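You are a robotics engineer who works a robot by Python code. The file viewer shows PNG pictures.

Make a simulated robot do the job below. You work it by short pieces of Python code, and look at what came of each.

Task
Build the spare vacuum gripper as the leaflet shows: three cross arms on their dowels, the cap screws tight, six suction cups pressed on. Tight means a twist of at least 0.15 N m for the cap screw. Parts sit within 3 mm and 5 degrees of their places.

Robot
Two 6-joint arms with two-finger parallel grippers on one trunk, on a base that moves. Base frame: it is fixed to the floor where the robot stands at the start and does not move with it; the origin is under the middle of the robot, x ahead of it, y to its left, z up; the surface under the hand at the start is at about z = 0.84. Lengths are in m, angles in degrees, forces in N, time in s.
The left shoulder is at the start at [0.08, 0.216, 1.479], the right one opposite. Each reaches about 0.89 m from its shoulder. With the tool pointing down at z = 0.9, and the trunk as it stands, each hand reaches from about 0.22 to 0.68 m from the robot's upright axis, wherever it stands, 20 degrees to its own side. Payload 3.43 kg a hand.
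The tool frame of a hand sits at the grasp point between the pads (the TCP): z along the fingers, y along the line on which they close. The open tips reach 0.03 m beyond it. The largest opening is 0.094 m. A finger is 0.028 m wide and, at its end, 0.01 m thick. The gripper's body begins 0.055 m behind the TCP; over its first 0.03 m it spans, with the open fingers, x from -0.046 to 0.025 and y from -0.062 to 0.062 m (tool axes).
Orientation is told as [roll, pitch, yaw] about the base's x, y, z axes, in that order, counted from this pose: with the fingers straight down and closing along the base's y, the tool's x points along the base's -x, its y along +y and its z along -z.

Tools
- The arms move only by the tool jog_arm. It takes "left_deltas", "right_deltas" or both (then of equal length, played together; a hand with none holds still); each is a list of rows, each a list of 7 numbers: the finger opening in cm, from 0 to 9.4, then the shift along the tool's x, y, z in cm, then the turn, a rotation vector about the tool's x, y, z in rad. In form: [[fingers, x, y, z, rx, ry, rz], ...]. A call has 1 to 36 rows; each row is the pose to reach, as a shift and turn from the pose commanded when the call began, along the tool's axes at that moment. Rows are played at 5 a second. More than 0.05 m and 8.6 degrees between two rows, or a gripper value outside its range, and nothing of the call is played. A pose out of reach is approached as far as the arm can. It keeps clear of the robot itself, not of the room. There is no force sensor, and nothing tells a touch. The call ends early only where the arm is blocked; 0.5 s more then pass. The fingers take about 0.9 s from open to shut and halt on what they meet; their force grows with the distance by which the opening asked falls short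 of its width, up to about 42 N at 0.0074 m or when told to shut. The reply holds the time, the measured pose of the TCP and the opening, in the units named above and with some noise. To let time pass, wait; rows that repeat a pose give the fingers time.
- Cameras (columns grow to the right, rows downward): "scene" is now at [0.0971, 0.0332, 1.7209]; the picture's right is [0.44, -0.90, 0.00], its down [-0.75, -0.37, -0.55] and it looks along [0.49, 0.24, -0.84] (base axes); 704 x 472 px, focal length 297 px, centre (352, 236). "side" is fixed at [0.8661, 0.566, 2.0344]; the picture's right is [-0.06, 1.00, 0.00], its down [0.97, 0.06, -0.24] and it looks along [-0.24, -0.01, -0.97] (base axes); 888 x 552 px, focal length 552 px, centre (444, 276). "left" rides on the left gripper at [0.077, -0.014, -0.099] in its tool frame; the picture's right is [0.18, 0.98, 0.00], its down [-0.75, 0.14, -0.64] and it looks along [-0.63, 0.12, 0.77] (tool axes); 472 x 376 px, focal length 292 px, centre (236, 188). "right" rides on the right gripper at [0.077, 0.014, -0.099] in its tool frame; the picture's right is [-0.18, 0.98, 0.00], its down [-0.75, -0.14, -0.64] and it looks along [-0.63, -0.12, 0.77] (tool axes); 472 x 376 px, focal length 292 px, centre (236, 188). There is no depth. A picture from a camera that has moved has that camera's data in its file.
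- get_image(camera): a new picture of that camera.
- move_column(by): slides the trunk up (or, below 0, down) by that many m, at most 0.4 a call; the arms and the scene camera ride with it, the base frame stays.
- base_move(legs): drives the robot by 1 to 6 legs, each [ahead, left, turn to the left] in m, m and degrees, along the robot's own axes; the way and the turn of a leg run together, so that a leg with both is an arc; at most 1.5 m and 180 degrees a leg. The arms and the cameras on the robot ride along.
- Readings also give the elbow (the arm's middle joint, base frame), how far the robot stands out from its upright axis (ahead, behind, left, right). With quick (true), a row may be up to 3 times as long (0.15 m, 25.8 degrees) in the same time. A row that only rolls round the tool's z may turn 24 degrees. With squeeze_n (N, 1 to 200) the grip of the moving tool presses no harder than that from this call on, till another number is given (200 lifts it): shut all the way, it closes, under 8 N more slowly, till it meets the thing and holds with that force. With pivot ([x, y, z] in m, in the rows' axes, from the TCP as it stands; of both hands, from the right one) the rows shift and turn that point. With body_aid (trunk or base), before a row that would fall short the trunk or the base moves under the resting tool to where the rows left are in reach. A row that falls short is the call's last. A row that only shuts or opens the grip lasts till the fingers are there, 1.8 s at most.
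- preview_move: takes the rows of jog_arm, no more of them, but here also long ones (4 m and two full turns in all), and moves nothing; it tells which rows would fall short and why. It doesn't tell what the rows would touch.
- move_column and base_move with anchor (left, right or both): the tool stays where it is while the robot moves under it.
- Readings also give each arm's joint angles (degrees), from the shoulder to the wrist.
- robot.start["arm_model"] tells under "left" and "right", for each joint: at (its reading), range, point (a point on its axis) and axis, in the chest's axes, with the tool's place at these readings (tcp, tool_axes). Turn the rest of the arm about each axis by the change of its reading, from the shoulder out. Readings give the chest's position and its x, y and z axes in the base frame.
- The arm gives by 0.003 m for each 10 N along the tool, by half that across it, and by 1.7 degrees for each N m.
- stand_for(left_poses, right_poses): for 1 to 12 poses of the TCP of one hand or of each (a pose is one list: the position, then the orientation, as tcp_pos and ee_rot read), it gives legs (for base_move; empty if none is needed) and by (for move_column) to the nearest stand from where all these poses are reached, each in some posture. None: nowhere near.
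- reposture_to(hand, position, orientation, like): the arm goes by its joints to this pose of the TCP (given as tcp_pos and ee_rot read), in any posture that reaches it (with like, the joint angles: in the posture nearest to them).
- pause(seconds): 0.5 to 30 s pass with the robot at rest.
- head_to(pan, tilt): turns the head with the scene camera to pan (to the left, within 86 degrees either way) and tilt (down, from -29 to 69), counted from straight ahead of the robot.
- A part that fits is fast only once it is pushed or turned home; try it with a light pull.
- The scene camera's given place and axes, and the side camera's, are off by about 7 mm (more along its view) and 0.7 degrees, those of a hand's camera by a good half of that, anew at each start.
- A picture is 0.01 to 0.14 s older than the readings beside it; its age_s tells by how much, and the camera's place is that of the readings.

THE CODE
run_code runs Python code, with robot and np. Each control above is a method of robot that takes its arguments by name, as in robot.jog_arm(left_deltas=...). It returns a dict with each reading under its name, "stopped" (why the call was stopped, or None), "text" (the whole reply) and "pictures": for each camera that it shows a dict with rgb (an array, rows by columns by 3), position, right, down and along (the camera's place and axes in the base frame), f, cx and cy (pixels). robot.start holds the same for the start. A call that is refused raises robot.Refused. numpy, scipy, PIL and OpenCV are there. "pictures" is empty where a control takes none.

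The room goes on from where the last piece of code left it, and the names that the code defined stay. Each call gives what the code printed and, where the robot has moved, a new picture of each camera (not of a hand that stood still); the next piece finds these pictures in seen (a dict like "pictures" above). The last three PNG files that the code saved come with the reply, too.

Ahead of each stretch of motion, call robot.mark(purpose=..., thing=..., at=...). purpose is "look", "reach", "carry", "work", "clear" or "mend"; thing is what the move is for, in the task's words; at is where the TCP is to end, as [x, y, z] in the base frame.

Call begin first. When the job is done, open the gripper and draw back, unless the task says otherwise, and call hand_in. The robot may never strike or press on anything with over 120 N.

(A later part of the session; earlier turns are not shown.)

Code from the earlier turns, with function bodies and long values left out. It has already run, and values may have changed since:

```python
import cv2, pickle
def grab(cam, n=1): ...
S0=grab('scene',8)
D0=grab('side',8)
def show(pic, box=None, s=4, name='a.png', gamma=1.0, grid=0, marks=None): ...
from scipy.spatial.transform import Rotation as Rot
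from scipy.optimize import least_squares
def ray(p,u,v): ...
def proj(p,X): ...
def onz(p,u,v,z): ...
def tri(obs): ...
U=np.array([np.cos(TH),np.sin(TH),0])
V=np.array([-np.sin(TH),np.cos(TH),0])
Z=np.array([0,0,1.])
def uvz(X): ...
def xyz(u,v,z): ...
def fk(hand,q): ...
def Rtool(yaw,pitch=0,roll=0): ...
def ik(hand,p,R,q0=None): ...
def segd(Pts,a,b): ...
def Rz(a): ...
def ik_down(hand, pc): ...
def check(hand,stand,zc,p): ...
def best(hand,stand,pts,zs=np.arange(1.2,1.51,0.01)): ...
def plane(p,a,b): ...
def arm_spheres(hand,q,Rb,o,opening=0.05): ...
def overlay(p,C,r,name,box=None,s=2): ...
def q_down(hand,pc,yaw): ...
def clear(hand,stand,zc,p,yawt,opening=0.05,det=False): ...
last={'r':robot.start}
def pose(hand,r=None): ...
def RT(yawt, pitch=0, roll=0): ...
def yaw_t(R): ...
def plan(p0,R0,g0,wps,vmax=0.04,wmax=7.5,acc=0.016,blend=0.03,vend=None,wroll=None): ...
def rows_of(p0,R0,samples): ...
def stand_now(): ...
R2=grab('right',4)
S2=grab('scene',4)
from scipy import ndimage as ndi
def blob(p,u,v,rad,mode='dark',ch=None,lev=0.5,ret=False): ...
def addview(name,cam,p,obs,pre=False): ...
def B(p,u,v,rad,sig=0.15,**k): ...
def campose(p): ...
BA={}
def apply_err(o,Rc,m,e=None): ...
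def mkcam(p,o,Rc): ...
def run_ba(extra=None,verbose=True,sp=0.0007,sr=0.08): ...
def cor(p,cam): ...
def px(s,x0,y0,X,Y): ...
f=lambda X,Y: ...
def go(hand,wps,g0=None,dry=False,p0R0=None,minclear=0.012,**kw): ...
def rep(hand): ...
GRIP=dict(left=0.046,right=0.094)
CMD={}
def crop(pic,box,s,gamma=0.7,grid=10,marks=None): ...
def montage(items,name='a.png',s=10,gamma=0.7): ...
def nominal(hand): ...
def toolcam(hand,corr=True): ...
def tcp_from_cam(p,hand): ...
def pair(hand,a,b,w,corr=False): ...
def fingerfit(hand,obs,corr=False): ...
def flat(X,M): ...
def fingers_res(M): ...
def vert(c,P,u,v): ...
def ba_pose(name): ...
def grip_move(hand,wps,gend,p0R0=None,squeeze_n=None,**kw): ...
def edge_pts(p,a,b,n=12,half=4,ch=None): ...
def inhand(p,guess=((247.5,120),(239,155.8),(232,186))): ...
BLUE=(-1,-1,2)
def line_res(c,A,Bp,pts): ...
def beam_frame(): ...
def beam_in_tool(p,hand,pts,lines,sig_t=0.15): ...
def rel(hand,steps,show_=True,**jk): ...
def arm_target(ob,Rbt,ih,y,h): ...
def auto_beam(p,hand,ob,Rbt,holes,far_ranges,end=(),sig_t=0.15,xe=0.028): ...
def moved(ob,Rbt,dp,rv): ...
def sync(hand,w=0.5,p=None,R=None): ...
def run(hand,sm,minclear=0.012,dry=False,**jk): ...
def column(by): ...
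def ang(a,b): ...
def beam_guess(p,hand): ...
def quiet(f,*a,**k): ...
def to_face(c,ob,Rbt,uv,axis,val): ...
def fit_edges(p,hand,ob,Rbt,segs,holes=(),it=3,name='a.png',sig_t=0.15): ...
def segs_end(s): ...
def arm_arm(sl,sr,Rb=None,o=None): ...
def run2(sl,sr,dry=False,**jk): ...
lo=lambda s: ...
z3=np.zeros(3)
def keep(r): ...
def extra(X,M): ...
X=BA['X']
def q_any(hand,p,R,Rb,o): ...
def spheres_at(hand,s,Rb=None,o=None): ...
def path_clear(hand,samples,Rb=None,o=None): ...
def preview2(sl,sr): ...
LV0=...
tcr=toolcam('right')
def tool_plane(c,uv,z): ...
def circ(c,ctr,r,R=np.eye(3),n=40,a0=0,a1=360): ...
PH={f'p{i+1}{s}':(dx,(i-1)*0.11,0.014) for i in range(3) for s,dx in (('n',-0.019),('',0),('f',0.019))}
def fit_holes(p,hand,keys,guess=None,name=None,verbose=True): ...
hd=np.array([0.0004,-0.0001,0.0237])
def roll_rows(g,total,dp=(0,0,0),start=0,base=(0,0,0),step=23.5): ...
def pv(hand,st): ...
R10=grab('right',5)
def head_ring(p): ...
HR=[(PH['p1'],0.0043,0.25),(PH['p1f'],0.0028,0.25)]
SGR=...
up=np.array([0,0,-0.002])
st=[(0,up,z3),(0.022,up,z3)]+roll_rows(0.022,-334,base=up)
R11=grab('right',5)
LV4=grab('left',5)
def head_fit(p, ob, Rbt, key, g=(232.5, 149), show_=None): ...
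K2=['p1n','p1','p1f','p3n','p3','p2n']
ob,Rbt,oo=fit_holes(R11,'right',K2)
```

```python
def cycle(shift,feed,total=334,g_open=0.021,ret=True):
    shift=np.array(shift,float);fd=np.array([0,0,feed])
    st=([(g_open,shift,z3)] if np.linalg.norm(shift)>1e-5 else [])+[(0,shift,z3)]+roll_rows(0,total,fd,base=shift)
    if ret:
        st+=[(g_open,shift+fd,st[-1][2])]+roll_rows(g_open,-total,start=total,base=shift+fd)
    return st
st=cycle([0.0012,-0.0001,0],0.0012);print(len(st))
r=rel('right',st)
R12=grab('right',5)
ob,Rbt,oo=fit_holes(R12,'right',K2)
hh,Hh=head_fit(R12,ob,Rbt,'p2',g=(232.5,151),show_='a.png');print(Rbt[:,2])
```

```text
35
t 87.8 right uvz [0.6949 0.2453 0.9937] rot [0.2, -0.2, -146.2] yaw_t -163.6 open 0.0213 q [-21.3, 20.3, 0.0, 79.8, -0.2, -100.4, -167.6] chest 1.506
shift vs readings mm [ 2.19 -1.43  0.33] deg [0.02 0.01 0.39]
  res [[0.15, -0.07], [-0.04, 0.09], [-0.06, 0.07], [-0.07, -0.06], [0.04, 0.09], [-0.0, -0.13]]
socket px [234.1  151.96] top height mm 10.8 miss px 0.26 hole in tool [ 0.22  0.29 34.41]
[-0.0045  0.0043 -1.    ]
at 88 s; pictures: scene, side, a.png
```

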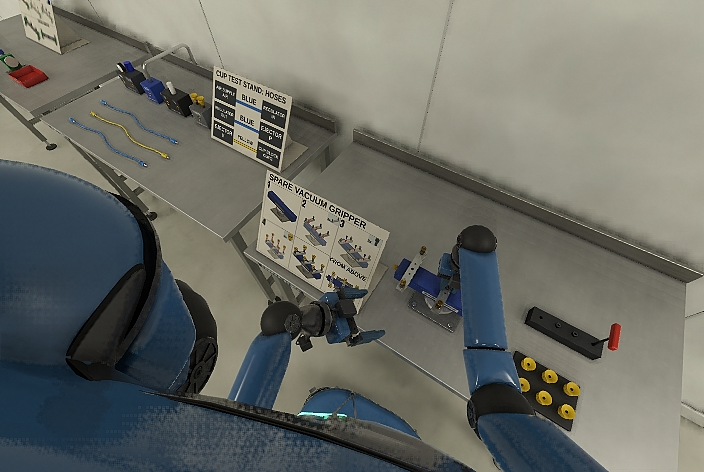

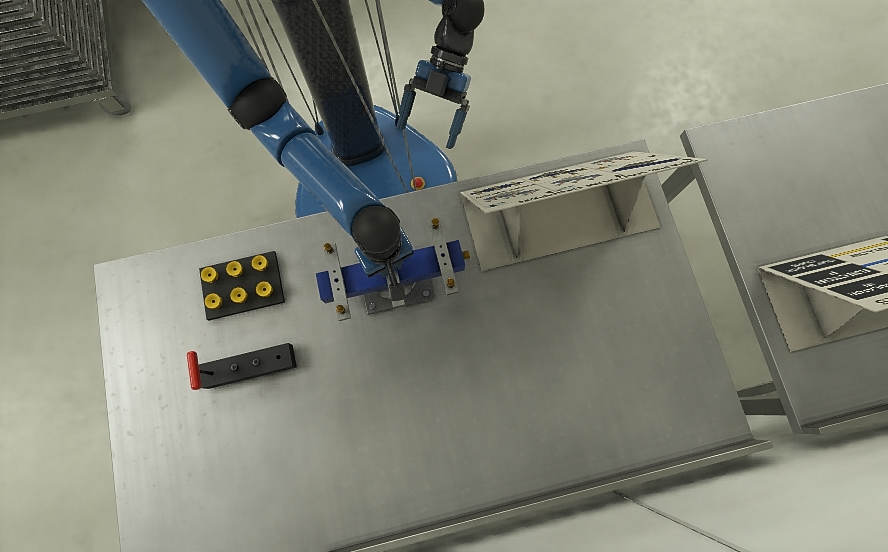

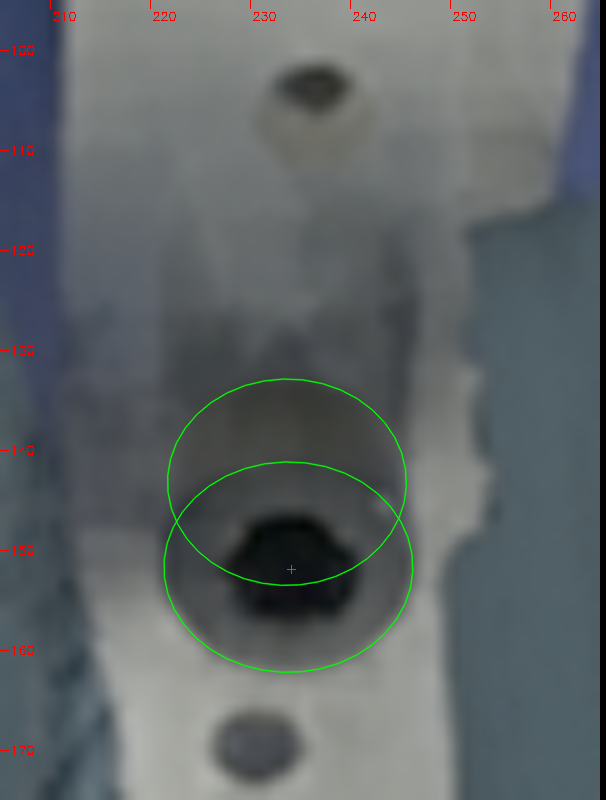

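```python
def lag(p=None):
    Rc=CMD['right'][1];_,Rm=pose('right')
    out=[np.degrees(Rot.from_matrix(Rm.T@Rc).as_rotvec()[2])]
    if p is not None: out.append(np.degrees(Rot.from_matrix(tcp_from_cam(p,'right')[1].T@Rc).as_rotvec()[2]))
    return np.round(out,2)
def stroke(shift,feed,total=334,g_open=0.021):
    st=cycle(shift,feed,total,g_open,ret=False);rel('right',st+[st[-1]],show_=False)
    p=grab('right',2);print('stroke end: q7',last['r']['right_joint angles'][6],'lag deg',lag(p),'open',last['r']['right_opening']);return p
def back(total=334,g_open=0.021,key='p2',keys=None,name='a.png'):
    st=[(g_open,z3,z3)]+roll_rows(g_open,-total);rel('right',st,show_=False)
    p=grab('right',4);print('back end: q7',last['r']['right_joint angles'][6],'lag deg',lag(p))
    ob,Rbt,oo=fit_holes(p,'right',keys or K2,verbose=False)
    hh,Hh=head_fit(p,ob,Rbt,key,g=proj(tcr,ob+Rbt@(np.array(PH[key])+[0,0,0.009])),show_=name)
    return p,hh,Hh
E=[]
for i in range(2):
    E.append(stroke([0,0,0],0.0009))
    p,hh,Hh=back()
    if hh<0.0088: break
montage([(e,(210,120,255,170)) for e in [R10]+E],'b.png',s=10,gamma=0.45)
```

```text
stroke end: q7 166.6 lag deg [-0.35 -0.2 ] open 0.0119
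back end: q7 -167.5 lag deg [-0.15 -0.06]
socket px [235.71 151.27] top height mm 9.4 miss px 0.41 hole in tool [-0.1   1.05 33.98]
stroke end: q7 166.4 lag deg [-0.15 -0.11] open 0.0117
back end: q7 -167.7 lag deg [0.05 0.08]
socket px [234.02 152.05] top height mm 8.3 miss px 0.44 hole in tool [-0.45  0.08 32.98]
at 106 s; pictures: scene, side, a.png, b.png
```

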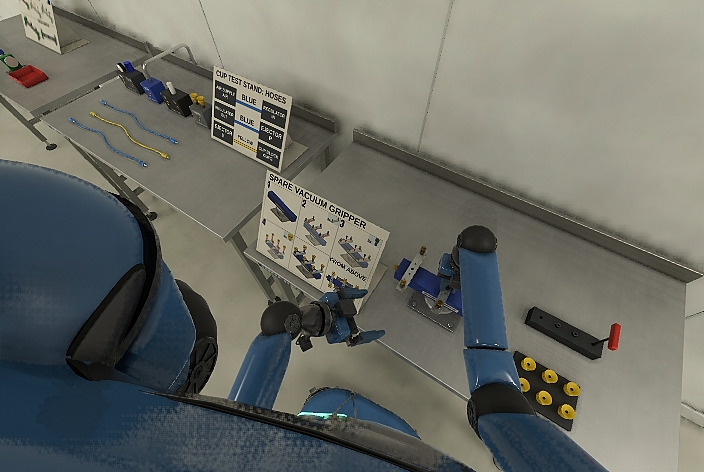

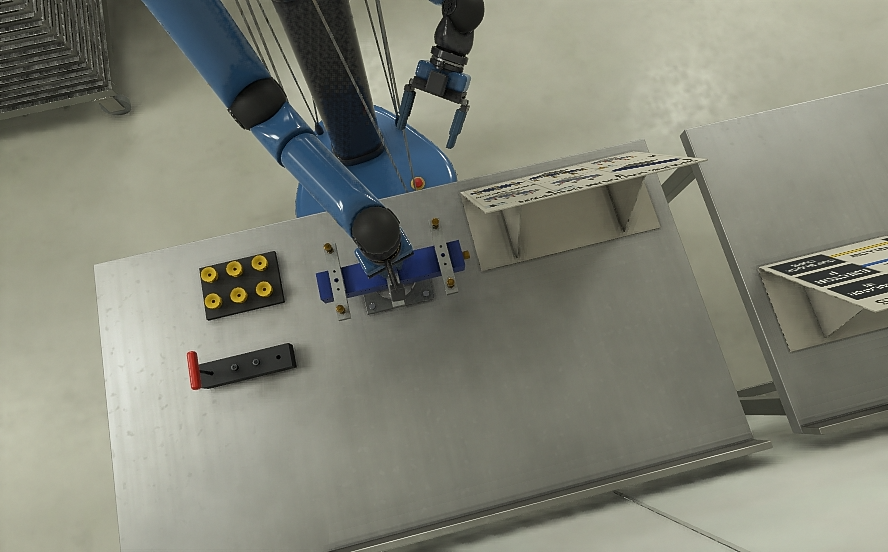

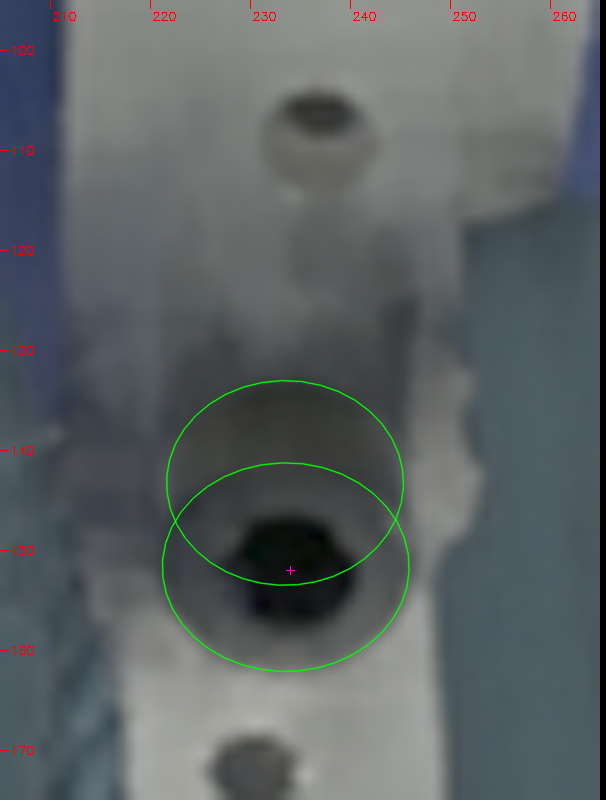

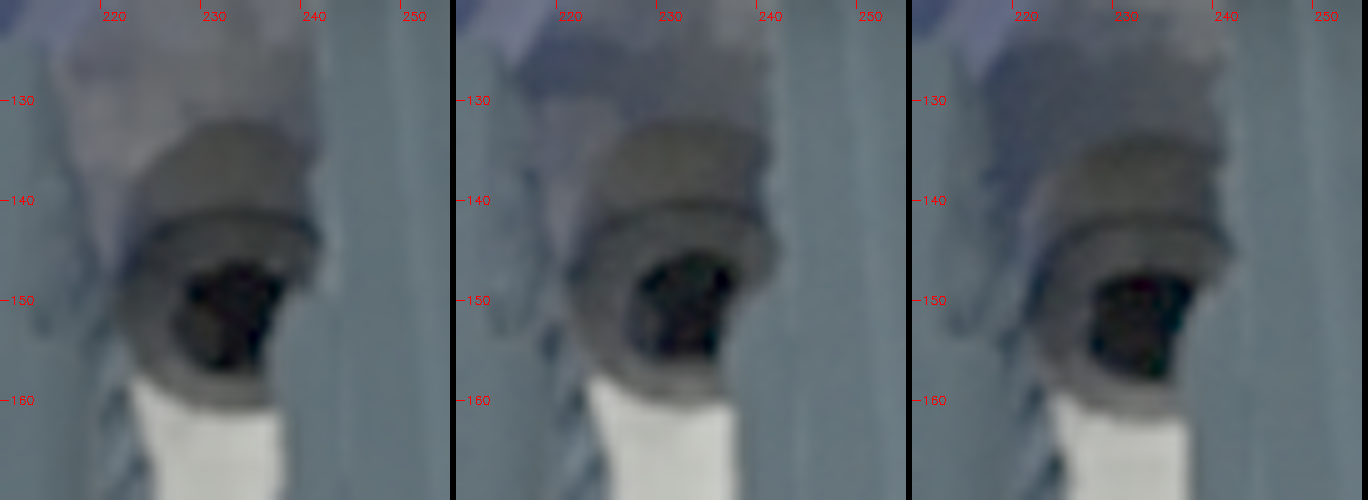

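```python
E=[];q0=last['r']['right_joint angles'][6];tot=0
sh=np.array([-0.0003,0,0.0008])
for i in range(4):
    ang_=83
    if i==0: st=[(0.021,sh,z3),(0,sh,z3)]+roll_rows(0,ang_,(0,0,0.0002),base=sh)
    else: st=roll_rows(0,ang_,(0,0,0.0002))
    rel('right',st+[st[-1]],show_=False);tot+=ang_
    p=grab('right',3);E.append(p);lg=lag(p)
    print(tot,'q7',last['r']['right_joint angles'][6],'q7 lag %.2f'%(-167.55+tot-last['r']['right_joint angles'][6]),'lag',lg,'open',last['r']['right_opening'],'t',last['r']['clock'])
    if lg.mean()>0.3: break
montage([(e,(210,120,255,170)) for e in E],'b.png',s=8,gamma=0.45)
```

```text
83 q7 -84.5 q7 lag -0.05 lag [-0.25 -0.18] open 0.0117 t 108.2
166 q7 -1.6 q7 lag 0.05 lag [-0.15 -0.13] open 0.0117 t 109.7
249 q7 81.5 q7 lag -0.05 lag [-0.35 -0.2 ] open 0.0117 t 111.5
332 q7 164.3 q7 lag 0.15 lag [-0.05  0.06] open 0.0114 t 112.9
at 113 s; pictures: scene, right, side, b.png
```

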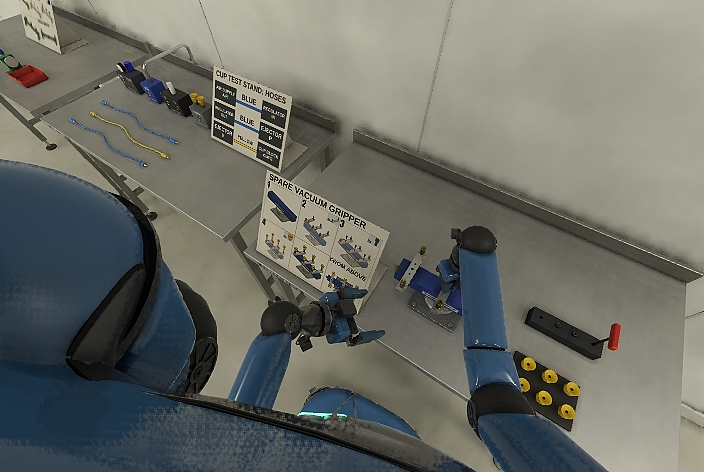

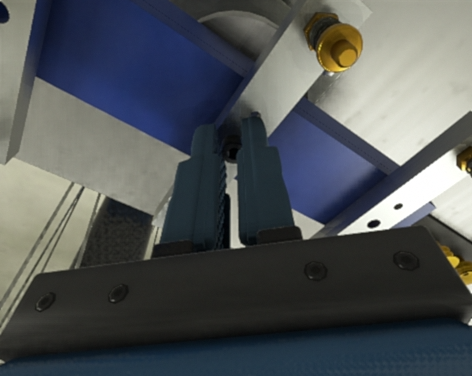

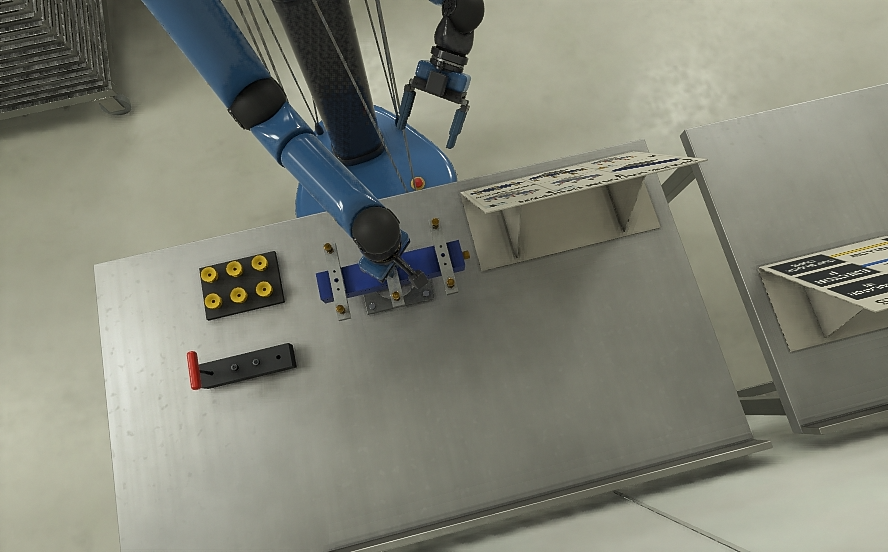

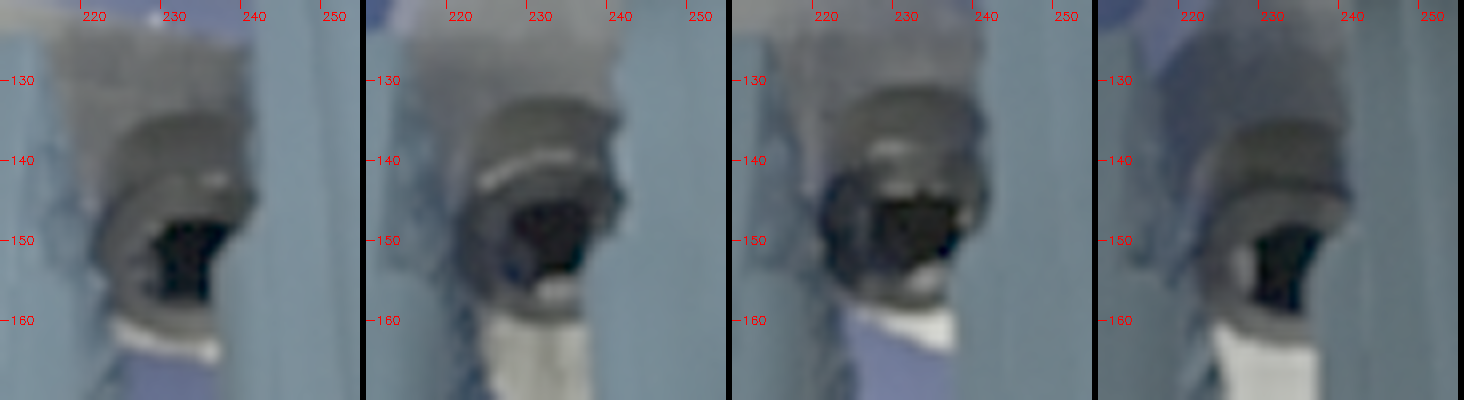

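```python
pB4=p4=None
prevB=p if False else None
pb,hh,Hh=back(332)
def hex_angle(p,ctr3,Rbt,plot=False):
    # darkness on rings round the socket, sixth harmonic; angle in the beam frame
    g=np.asarray(p['rgb'],float).mean(2);a=np.radians(np.arange(0,360,3));acc=0;pr=0
    for rr in (0.0025,0.0027,0.0029,0.0031):
        Q=ctr3+(np.c_[np.cos(a),np.sin(a),0*a]*rr)@Rbt.T;uv=proj(tcr,Q)
        pr=pr+ndi.map_coordinates(g,[uv[:,1]-0.5,uv[:,0]-0.5],order=3)
    c6=(-pr*np.exp(6j*a)).mean()
    return np.degrees(np.angle(c6))/6%60,abs(c6)/4
def socket(p,key,keys,g=None):
    ob,Rbt,oo=fit_holes(p,'right',keys,verbose=False)
    b=blob(p,*(proj(tcr,ob+Rbt@(np.array(PH[key])+[0,0,0.009])) if g is None else g),6.0);b=blob(p,*b,6.0)
    hh,Hh=quiet(head_fit,p,ob,Rbt,key,b)
    ctr=tool_plane(tcr,b,Hh[2]-hh);return round(hh*1e3,1),np.round(hex_angle(p,ctr,Rbt),1)
for q in (R11,R12,pb): print(socket(q,'p2',K2))
LV5=grab('left',5)
montage([(R11,(212,125,255,170)),(R12,(212,125,255,170)),(pb,(212,125,255,170))],'b.png',s=11,gamma=0.4)
```

```text
back end: q7 -167.6 lag deg [0.05 0.12]
socket px [235.17 151.84] top height mm 8.0 miss px 0.09 hole in tool [ 0.21  1.03 31.48]
(np.float64(11.8), array([8. , 1.3]))
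(np.float64(10.8), array([38.8,  0.7]))
(np.float64(8.0), array([50.1,  0.7]))
at 117 s; pictures: scene, right, side, a.png, b.png
```

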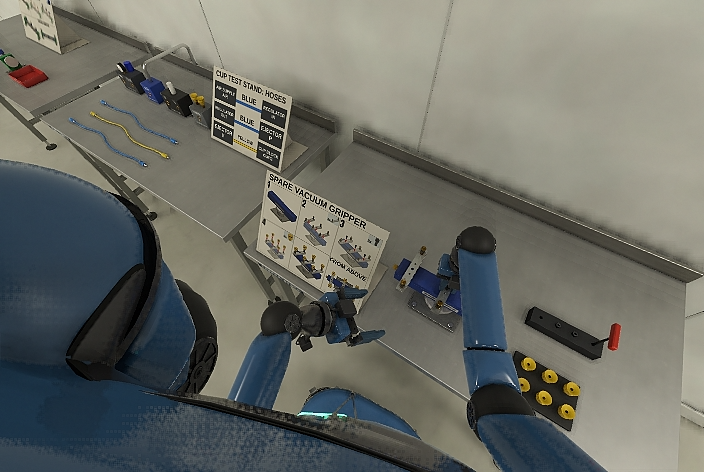

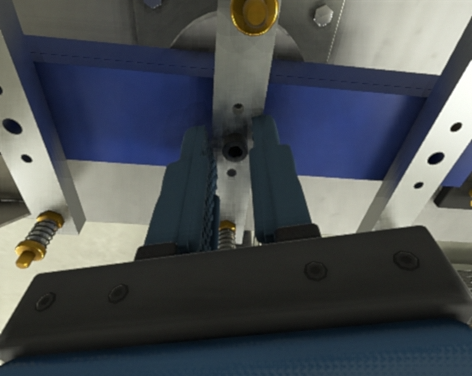

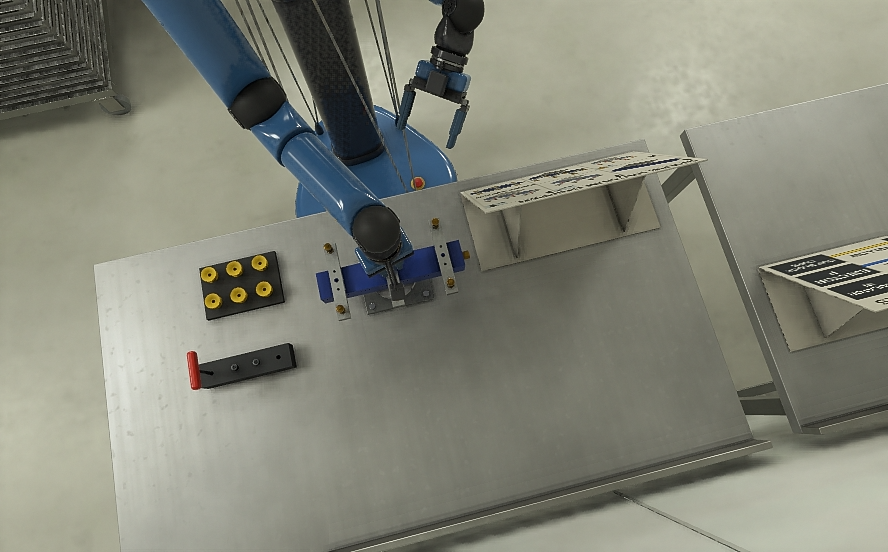

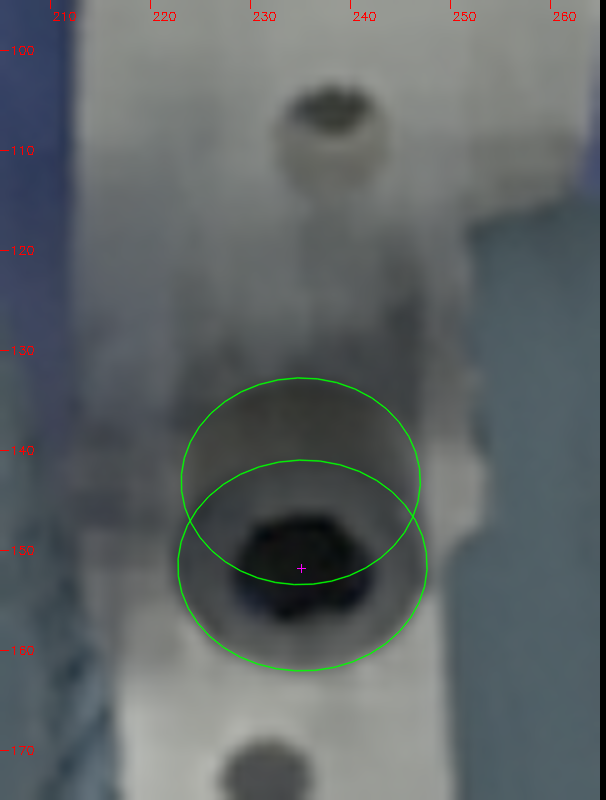

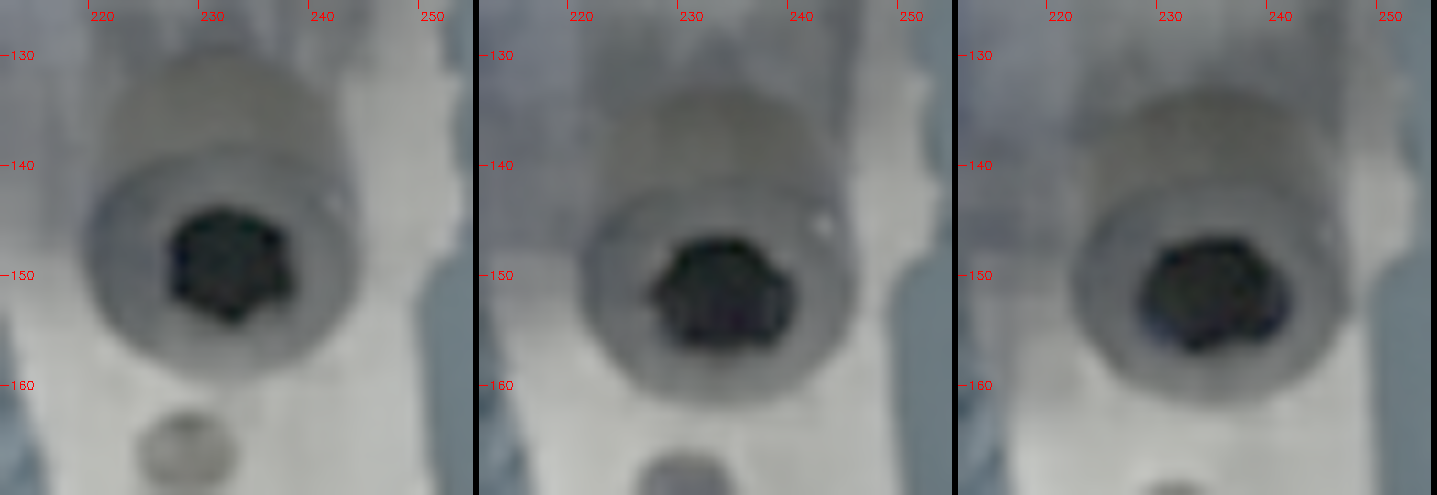

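```python
sh=np.array([0.0001,0.0006,0])
st=[(0.021,sh,z3),(0,sh,z3)]+roll_rows(0,90,base=sh)
rel('right',st,show_=False)
print('q7',last['r']['right_joint angles'][6],'lag',lag(),'open',last['r']['right_opening'],last['r']['clock'])
p=grab('right',3);print(lag(p))
rel('right',[(0.026,z3,z3)],show_=False)
R13=grab('right',6);print('q7',last['r']['right_joint angles'][6],'lag',lag(R13))
ob,Rbt=beam_guess(R13,'right')
b=blob(R13,233,152,6);b=blob(R13,*b,6);print(b,hex_angle(R13,tool_plane(tcr,b,0.0235),Rbt))
montage([(pb,(212,125,255,170)),(p,(212,125,255,170)),(R13,(212,125,255,170))],'b.png',s=11,gamma=0.5)
```

```text
q7 -77.8 lag [0.05] open 0.0115 119.1
[0.05 0.2 ]
q7 -77.6 lag [-0.25 -0.08]
[235.8541 150.5908] (np.float64(42.86751612244785), np.float64(2.2848774753758665))
at 120 s; pictures: scene, right, side, b.png
```

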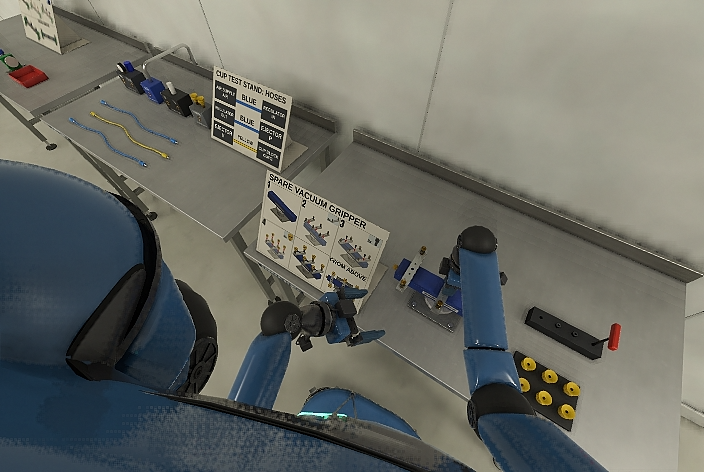

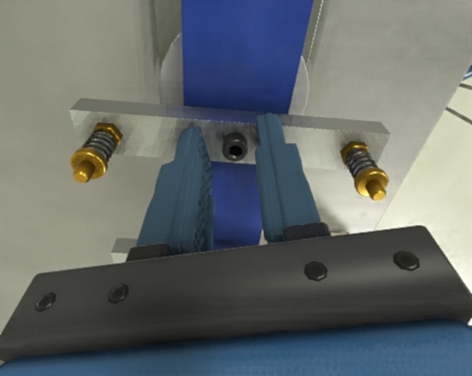

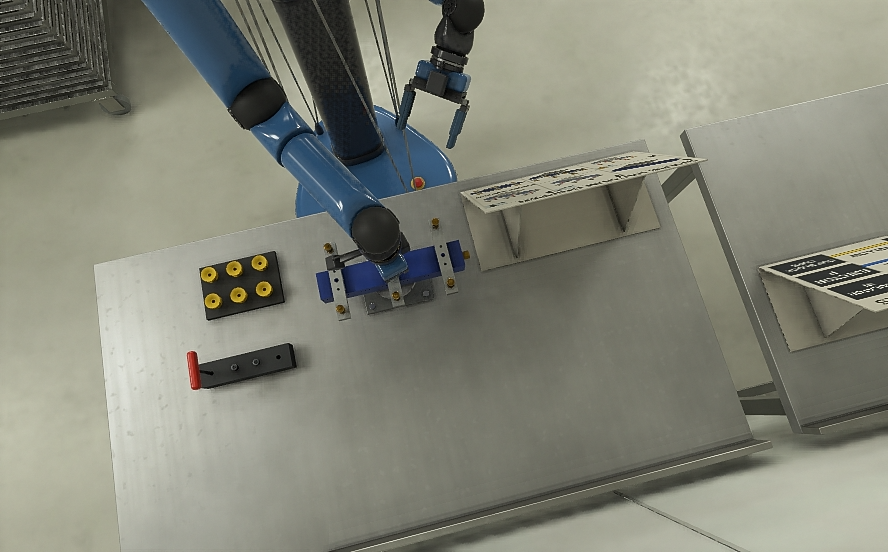

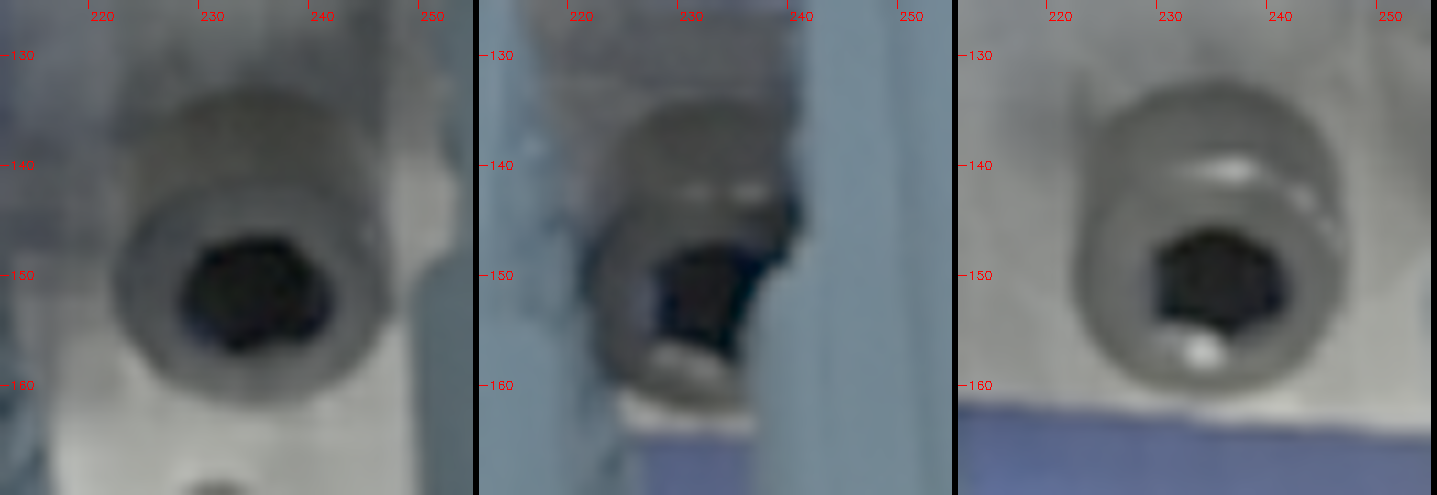

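```python
RED=(1,-0.5,-0.5)
def red_mask(p,box,s=6,lev=0.5):
    x0,y0,x1,y1=box;a=np.asarray(p['rgb'],np.float32)[y0:y1,x0:x1]@np.array(RED,np.float32)
    a=cv2.resize(a,None,fx=s,fy=s,interpolation=cv2.INTER_CUBIC);m=a>lev*np.percentile(a[a>30],60)
    lab,n=ndi.label(m);m=ndi.binary_fill_holes(lab==np.argmax(np.bincount(lab[lab>0])))
    cs,_=cv2.findContours(m.astype(np.uint8),cv2.RETR_EXTERNAL,cv2.CHAIN_APPROX_NONE)
    return (cs[0][:,0,:]+0.5)/s+[x0,y0]
addview('R13','right',R13,{})
obsK=[(BA['cam']['D0'],red_mask(D0,(182,345,208,395))),(BA['cam']['S2'],red_mask(S2,(464,250,488,285))),(cor(R2,'right'),red_mask(R2,(118,5,198,86))),(BA['cam']['S0'],red_mask(S0,(428,180,446,210)))]
def cyl_outline(c,ctr,yaw,L,r,tilt=0):
    d=U*np.cos(yaw)+V*np.sin(yaw)+Z*tilt;d/=np.linalg.norm(d);e=np.cross(Z,d);f=np.cross(d,e)
    a=np.linspace(0,2*np.pi,36,endpoint=False);ring=np.cos(a)[:,None]*e+np.sin(a)[:,None]*f
    Pn=np.concatenate([ctr+d*s*(L/2-k)+ring*(r-j) for s in (-1,1) for k,j in ((0,0.003),(0.001,0.001),(0.003,0))])
    uv=proj(c,Pn).astype(np.float32);return cv2.convexHull(uv)
def kres(x):
    out=[]
    for c,pts in obsK:
        hull=cyl_outline(c,x[:3],x[3],x[4],x[5],x[6]);pp_=pts[::max(1,len(pts)//50)]
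        out+=[cv2.pointPolygonTest(hull,(float(a),float(b)),True) for a,b in pp_]
    return np.array(out)
s=least_squares(kres,np.r_[xyz(0.806,-0.165,0.965),0,0.075,0.009,0],x_scale=[1e-3]*3+[0.01,1e-3,1e-3,0.01],diff_step=None,jac=lambda x:np.array([(kres(x+np.eye(7)[i]*h_)-kres(x-np.eye(7)[i]*h_))/(2*h_) for i,h_ in enumerate([2e-4]*3+[3e-3,3e-4,2e-4,3e-3])]).T)
KEY=s.x;print(uvz(KEY[:3]),np.degrees(KEY[3]),KEY[4:],np.sqrt((s.fun**2).mean()))
print('key hole',uvz(onz(cor(R2,'right'),172.2,28.7,0.876)),uvz(onz(BA['cam']['D0'],211.5,373.3,0.876)))
c=cor(LV0,'left');print('left view',proj(c,KEY[:3]),proj(c,np.r_[KEY[:2],0.876]))
montage([(R2,(115,0,215,90),[cyl_outline(obsK[2][0],KEY[:3],*KEY[3:])[:,0,:]])],'a.png',s=8)
```

```text
[ 0.8065 -0.164   0.9599] 1.1870453335147009 [0.072  0.0086 0.0431] 0.4297775578236575
key hole [ 0.8063 -0.1637  0.876 ] [ 0.8066 -0.1649  0.876 ]
left view [114.1495 113.4628] [118.9142  77.9051]
at 120 s; pictures: a.png
```

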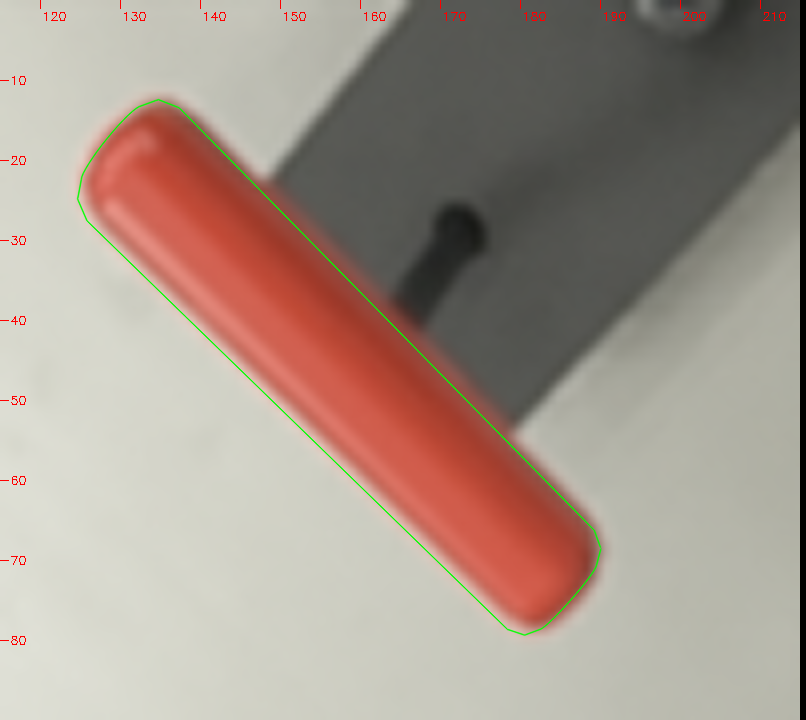

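```python
def to_screw(k):
    s_=X[k];p0,Rr=CMD['right'];hs=np.r_[s_[:2],0.9305]-0.003*V
    pu=uvz(p0)
    sm=plan(p0,Rr,GRIP['right'],[(np.r_[p0[:2],1.04],Rr,0.028),(xyz(0.74,0.09,1.045),RT(96),0.028),(np.r_[hs[:2],0.99]+0.012*V,RT(90.3),0.028),(hs,RT(90.3),0.028)],blend=0.025,vmax=0.044,wmax=8,acc=0.014,vend=0.003)
    sm+=[sm[-1]]
    return sm
sync('right',0.5,*tcp_from_cam(R13,'right'))
sm=to_screw('s2');print(np.round([uvz(s[0]) for s in sm],3))
robot.mark(purpose='reach',thing='second cap screw',at=[X['s2'][0],X['s2'][1],0.907])
r=run('right',sm)
R14=grab('right',6);LV6=grab('left',6);sync('right',0.4,*tcp_from_cam(R14,'right'))
show(R14,(150,0,330,200),6,'a.png',gamma=0.6,grid=10)
montage([(LV6,(220,70,275,120))],'b.png',s=14)
```

```text
meas-cmd mm [0.5 1.7 1.5] deg [-0.16  0.06 -0.08]
[[ 0.696  0.246  1.   ]
 [ 0.697  0.245  1.023]
 [ 0.702  0.225  1.04 ]
 [ 0.714  0.183  1.042]
 [ 0.726  0.141  1.043]
 [ 0.738  0.099  1.044]
 [ 0.753  0.06   1.034]
 [ 0.77   0.022  1.02 ]
 [ 0.786 -0.016  1.006]
 [ 0.801 -0.05   0.991]
 [ 0.806 -0.065  0.968]
 [ 0.806 -0.07   0.946]
 [ 0.806 -0.072  0.933]
 [ 0.806 -0.073  0.931]
 [ 0.806 -0.073  0.931]]
{'n': 15, 'clear': 0.133, 'row': 0, 'sph': 31, 'elbow': (47, 90), 'q6min': -109.5, 'q7': (-100, -78)}
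t 123.1 right uvz [ 0.8035 -0.0732  0.9285] rot [0.2, 0.3, 107.7] yaw_t 90.3 open 0.0286 q [16.9, 33.1, 0.0, 47.6, -0.2, -80.7, -99.6] chest 1.5058
meas-cmd mm [-1.7 -0.4 -0.7] deg [-0.29  0.04 -0.07]
at 123 s; pictures: scene, right, side, a.png, b.png
```

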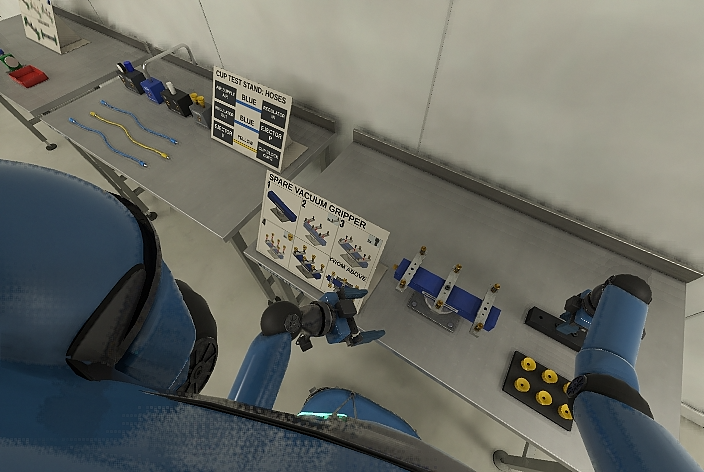

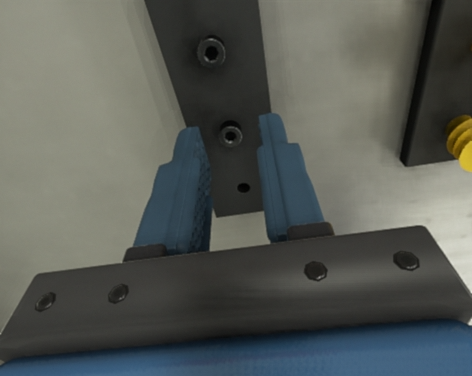

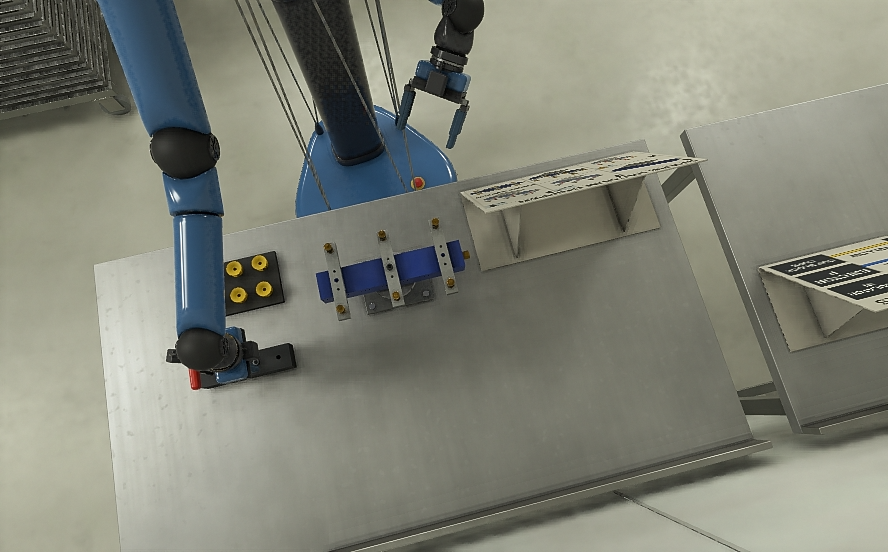

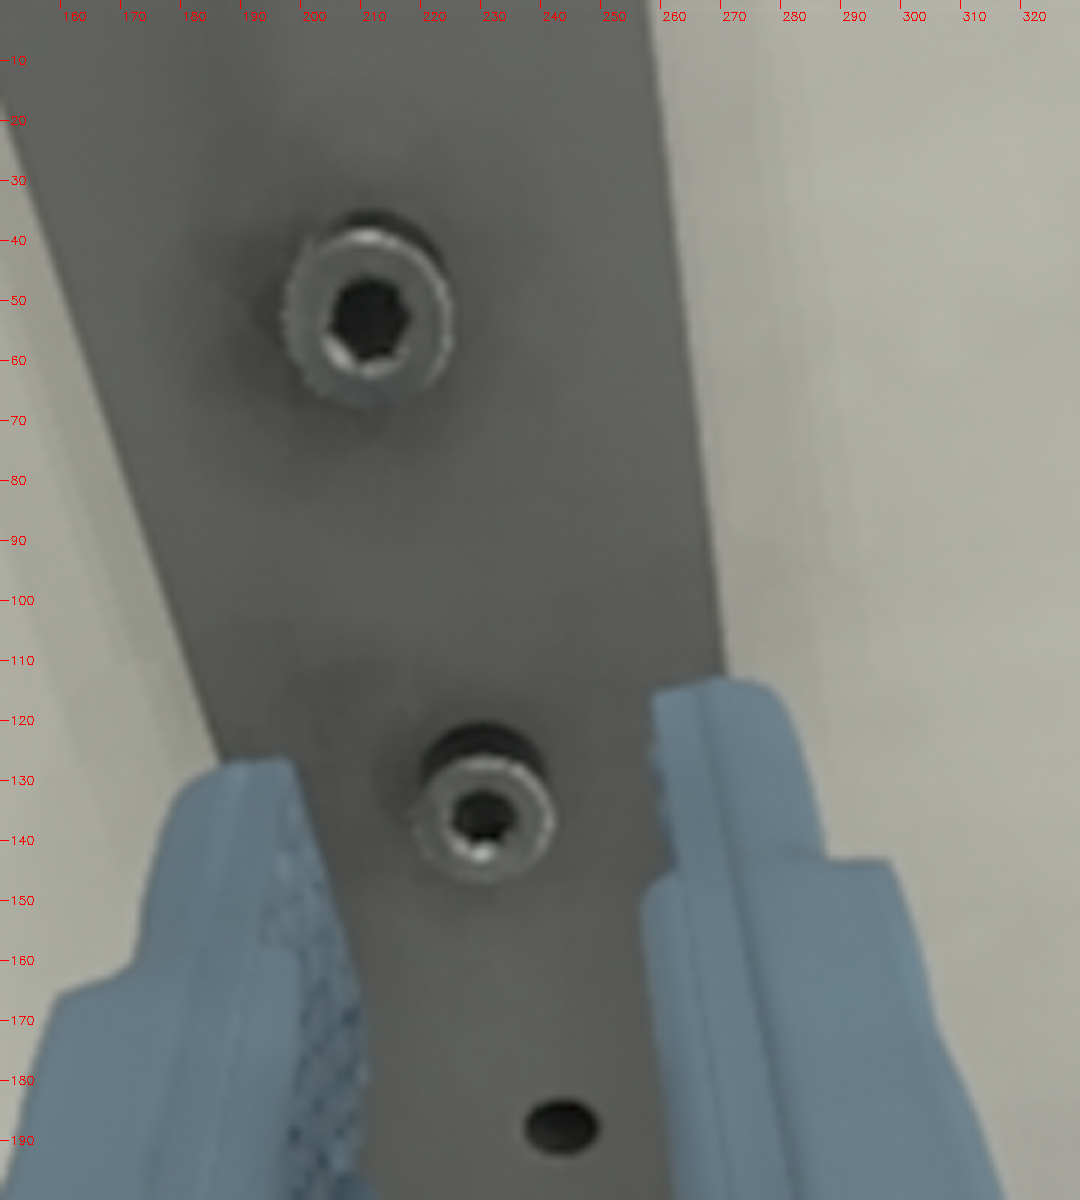

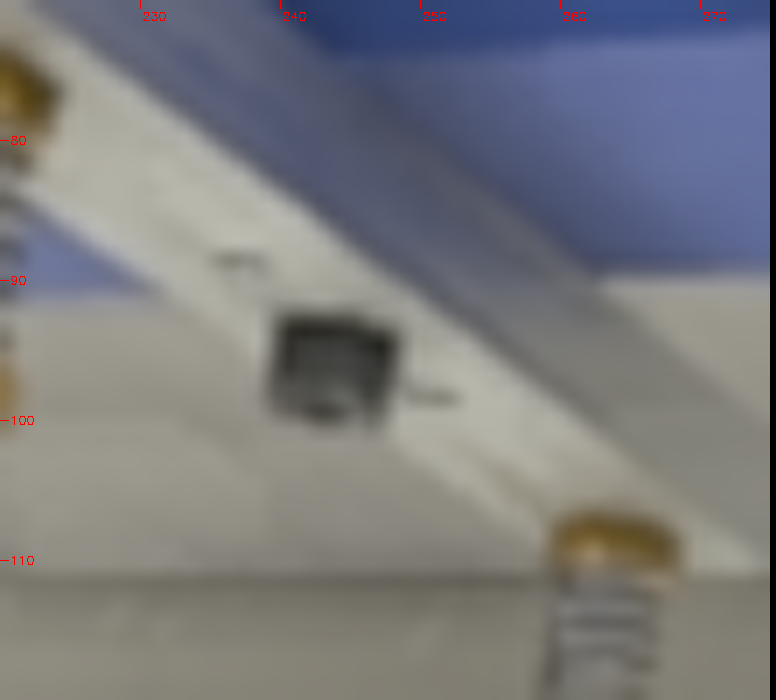

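```python
def screw_pos(a_uv,b_uv,dz=0.0,d=0.045):
    zs=np.linspace(0.035,0.06,251);e=[abs(np.linalg.norm((tool_plane(tcr,a_uv,z)-tool_plane(tcr,b_uv,z+dz))[:2])-d) for z in zs]
    return tool_plane(tcr,a_uv,zs[int(np.argmin(e))])
a=screw_pos((230.4,136.6),(211.3,53.0));b=screw_pos((230.4,136.6),blob(R14,243.7,187.8,5.3),0.008)
t_,R_=tcp_from_cam(R14,'right');print(a*1e3,b*1e3,R_.T@(X['s2']-t_)*1e3)
hp=tool_plane(tcr,(230.4,136.6),(a[2]*2+b[2]+(R_.T@(X['s2']-t_))[2]-0.0004)/4);print(hp*1e3)
def pick_screw(hp):
    dq=hp-np.array([0.0,0,0.0236])
    rel('right',[(0.028,dq*[0.6,0.6,0.3],z3),(0.026,dq*[1,1,0.65],z3),(0.024,dq*[1,1,0.9],z3),(0.024,dq,z3),(0.024,dq,z3),(0,dq,z3)])
    p=grab('right',4);sync('right',0.3,*tcp_from_cam(p,'right'));return p
R15=pick_screw(hp)
montage([(R15,(205,105,265,175),[circ(tcr,hd,0.006)])],'b.png',s=10,gamma=0.5)
if 0.0105<last['r']['right_opening']<0.0135:
    h=X['h1'];p0,Rr=CMD['right'];hv=np.r_[h[:2],1.02]
    YW=180.3
    sm=plan(p0,Rr,0,[(p0+[0,0,0.06],Rr,0),(xyz(0.775,0.0,1.015),RT(112),0),(xyz(0.70,0.085,1.028),RT(160),0),(hv,RT(YW),0)],blend=0.02,vmax=0.042,wmax=8,acc=0.012,vend=0.003)
    sm+=[sm[-1]]*2
    robot.mark(purpose='carry',thing='second cap screw',at=[h[0],h[1],0.997])
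    r=run('right',sm)
    R16=grab('right',6);sync('right',0.3,*tcp_from_cam(R16,'right'))
    K1=['p1','p1f','p2n','p2f']
    ob,Rbt,oo=fit_holes(R16,'right',K1,name='a.png');print('hole in tool',(ob+Rbt@PH['p1'])*1e3)
    montage([(R15,(205,105,265,175),[circ(tcr,hd,0.006)]),(R16,(205,105,265,175),[circ(tcr,hd,0.006),circ(tcr,hd+[0,0,0.0275],0.0028)])],'b.png',s=10,gamma=0.5)
```

```text
[-3.0625 -2.1565 45.    ] [-2.5525 -2.0507 44.1   ] [-3.5785 -1.7929 46.0159]
[-3.0222 -2.1481 44.929 ]
t 124.9 right uvz [ 0.8061 -0.071   0.9101] rot [0.2, 0.3, 107.7] yaw_t 90.3 open 0.012 q [16.7, 35.7, 0.0, 39.3, -0.3, -75.0, -99.4] chest 1.5058
meas-cmd mm [ 0.  -1.4  1.8] deg [-0.24 -0.12 -0.07]
{'n': 19, 'clear': 0.24, 'row': 16, 'sph': 32, 'elbow': (42, 96), 'q6min': -109.3, 'q7': (-165, -100)}
t 128.8 right uvz [0.6931 0.1354 1.0193] rot [-0.1, -0.3, -162.4] yaw_t -179.8 open 0.012 q [-8.4, 13.8, 0.0, 94.0, 0.1, -108.0, -164.4] chest 1.5058
meas-cmd mm [-0.3  1.2 -0.3] deg [0.09 0.31 0.09]
shift vs readings mm [ 1.19 -1.49 -0.07] deg [-0.44  0.13 -0.57]
  res [[0.04, -3.96], [0.53, 3.18], [-0.68, 0.38], [0.0, 0.21]]
hole in tool [ 0.7063 -0.1901 59.4554]
at 129 s; pictures: scene, right, side, a.png, b.png
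```

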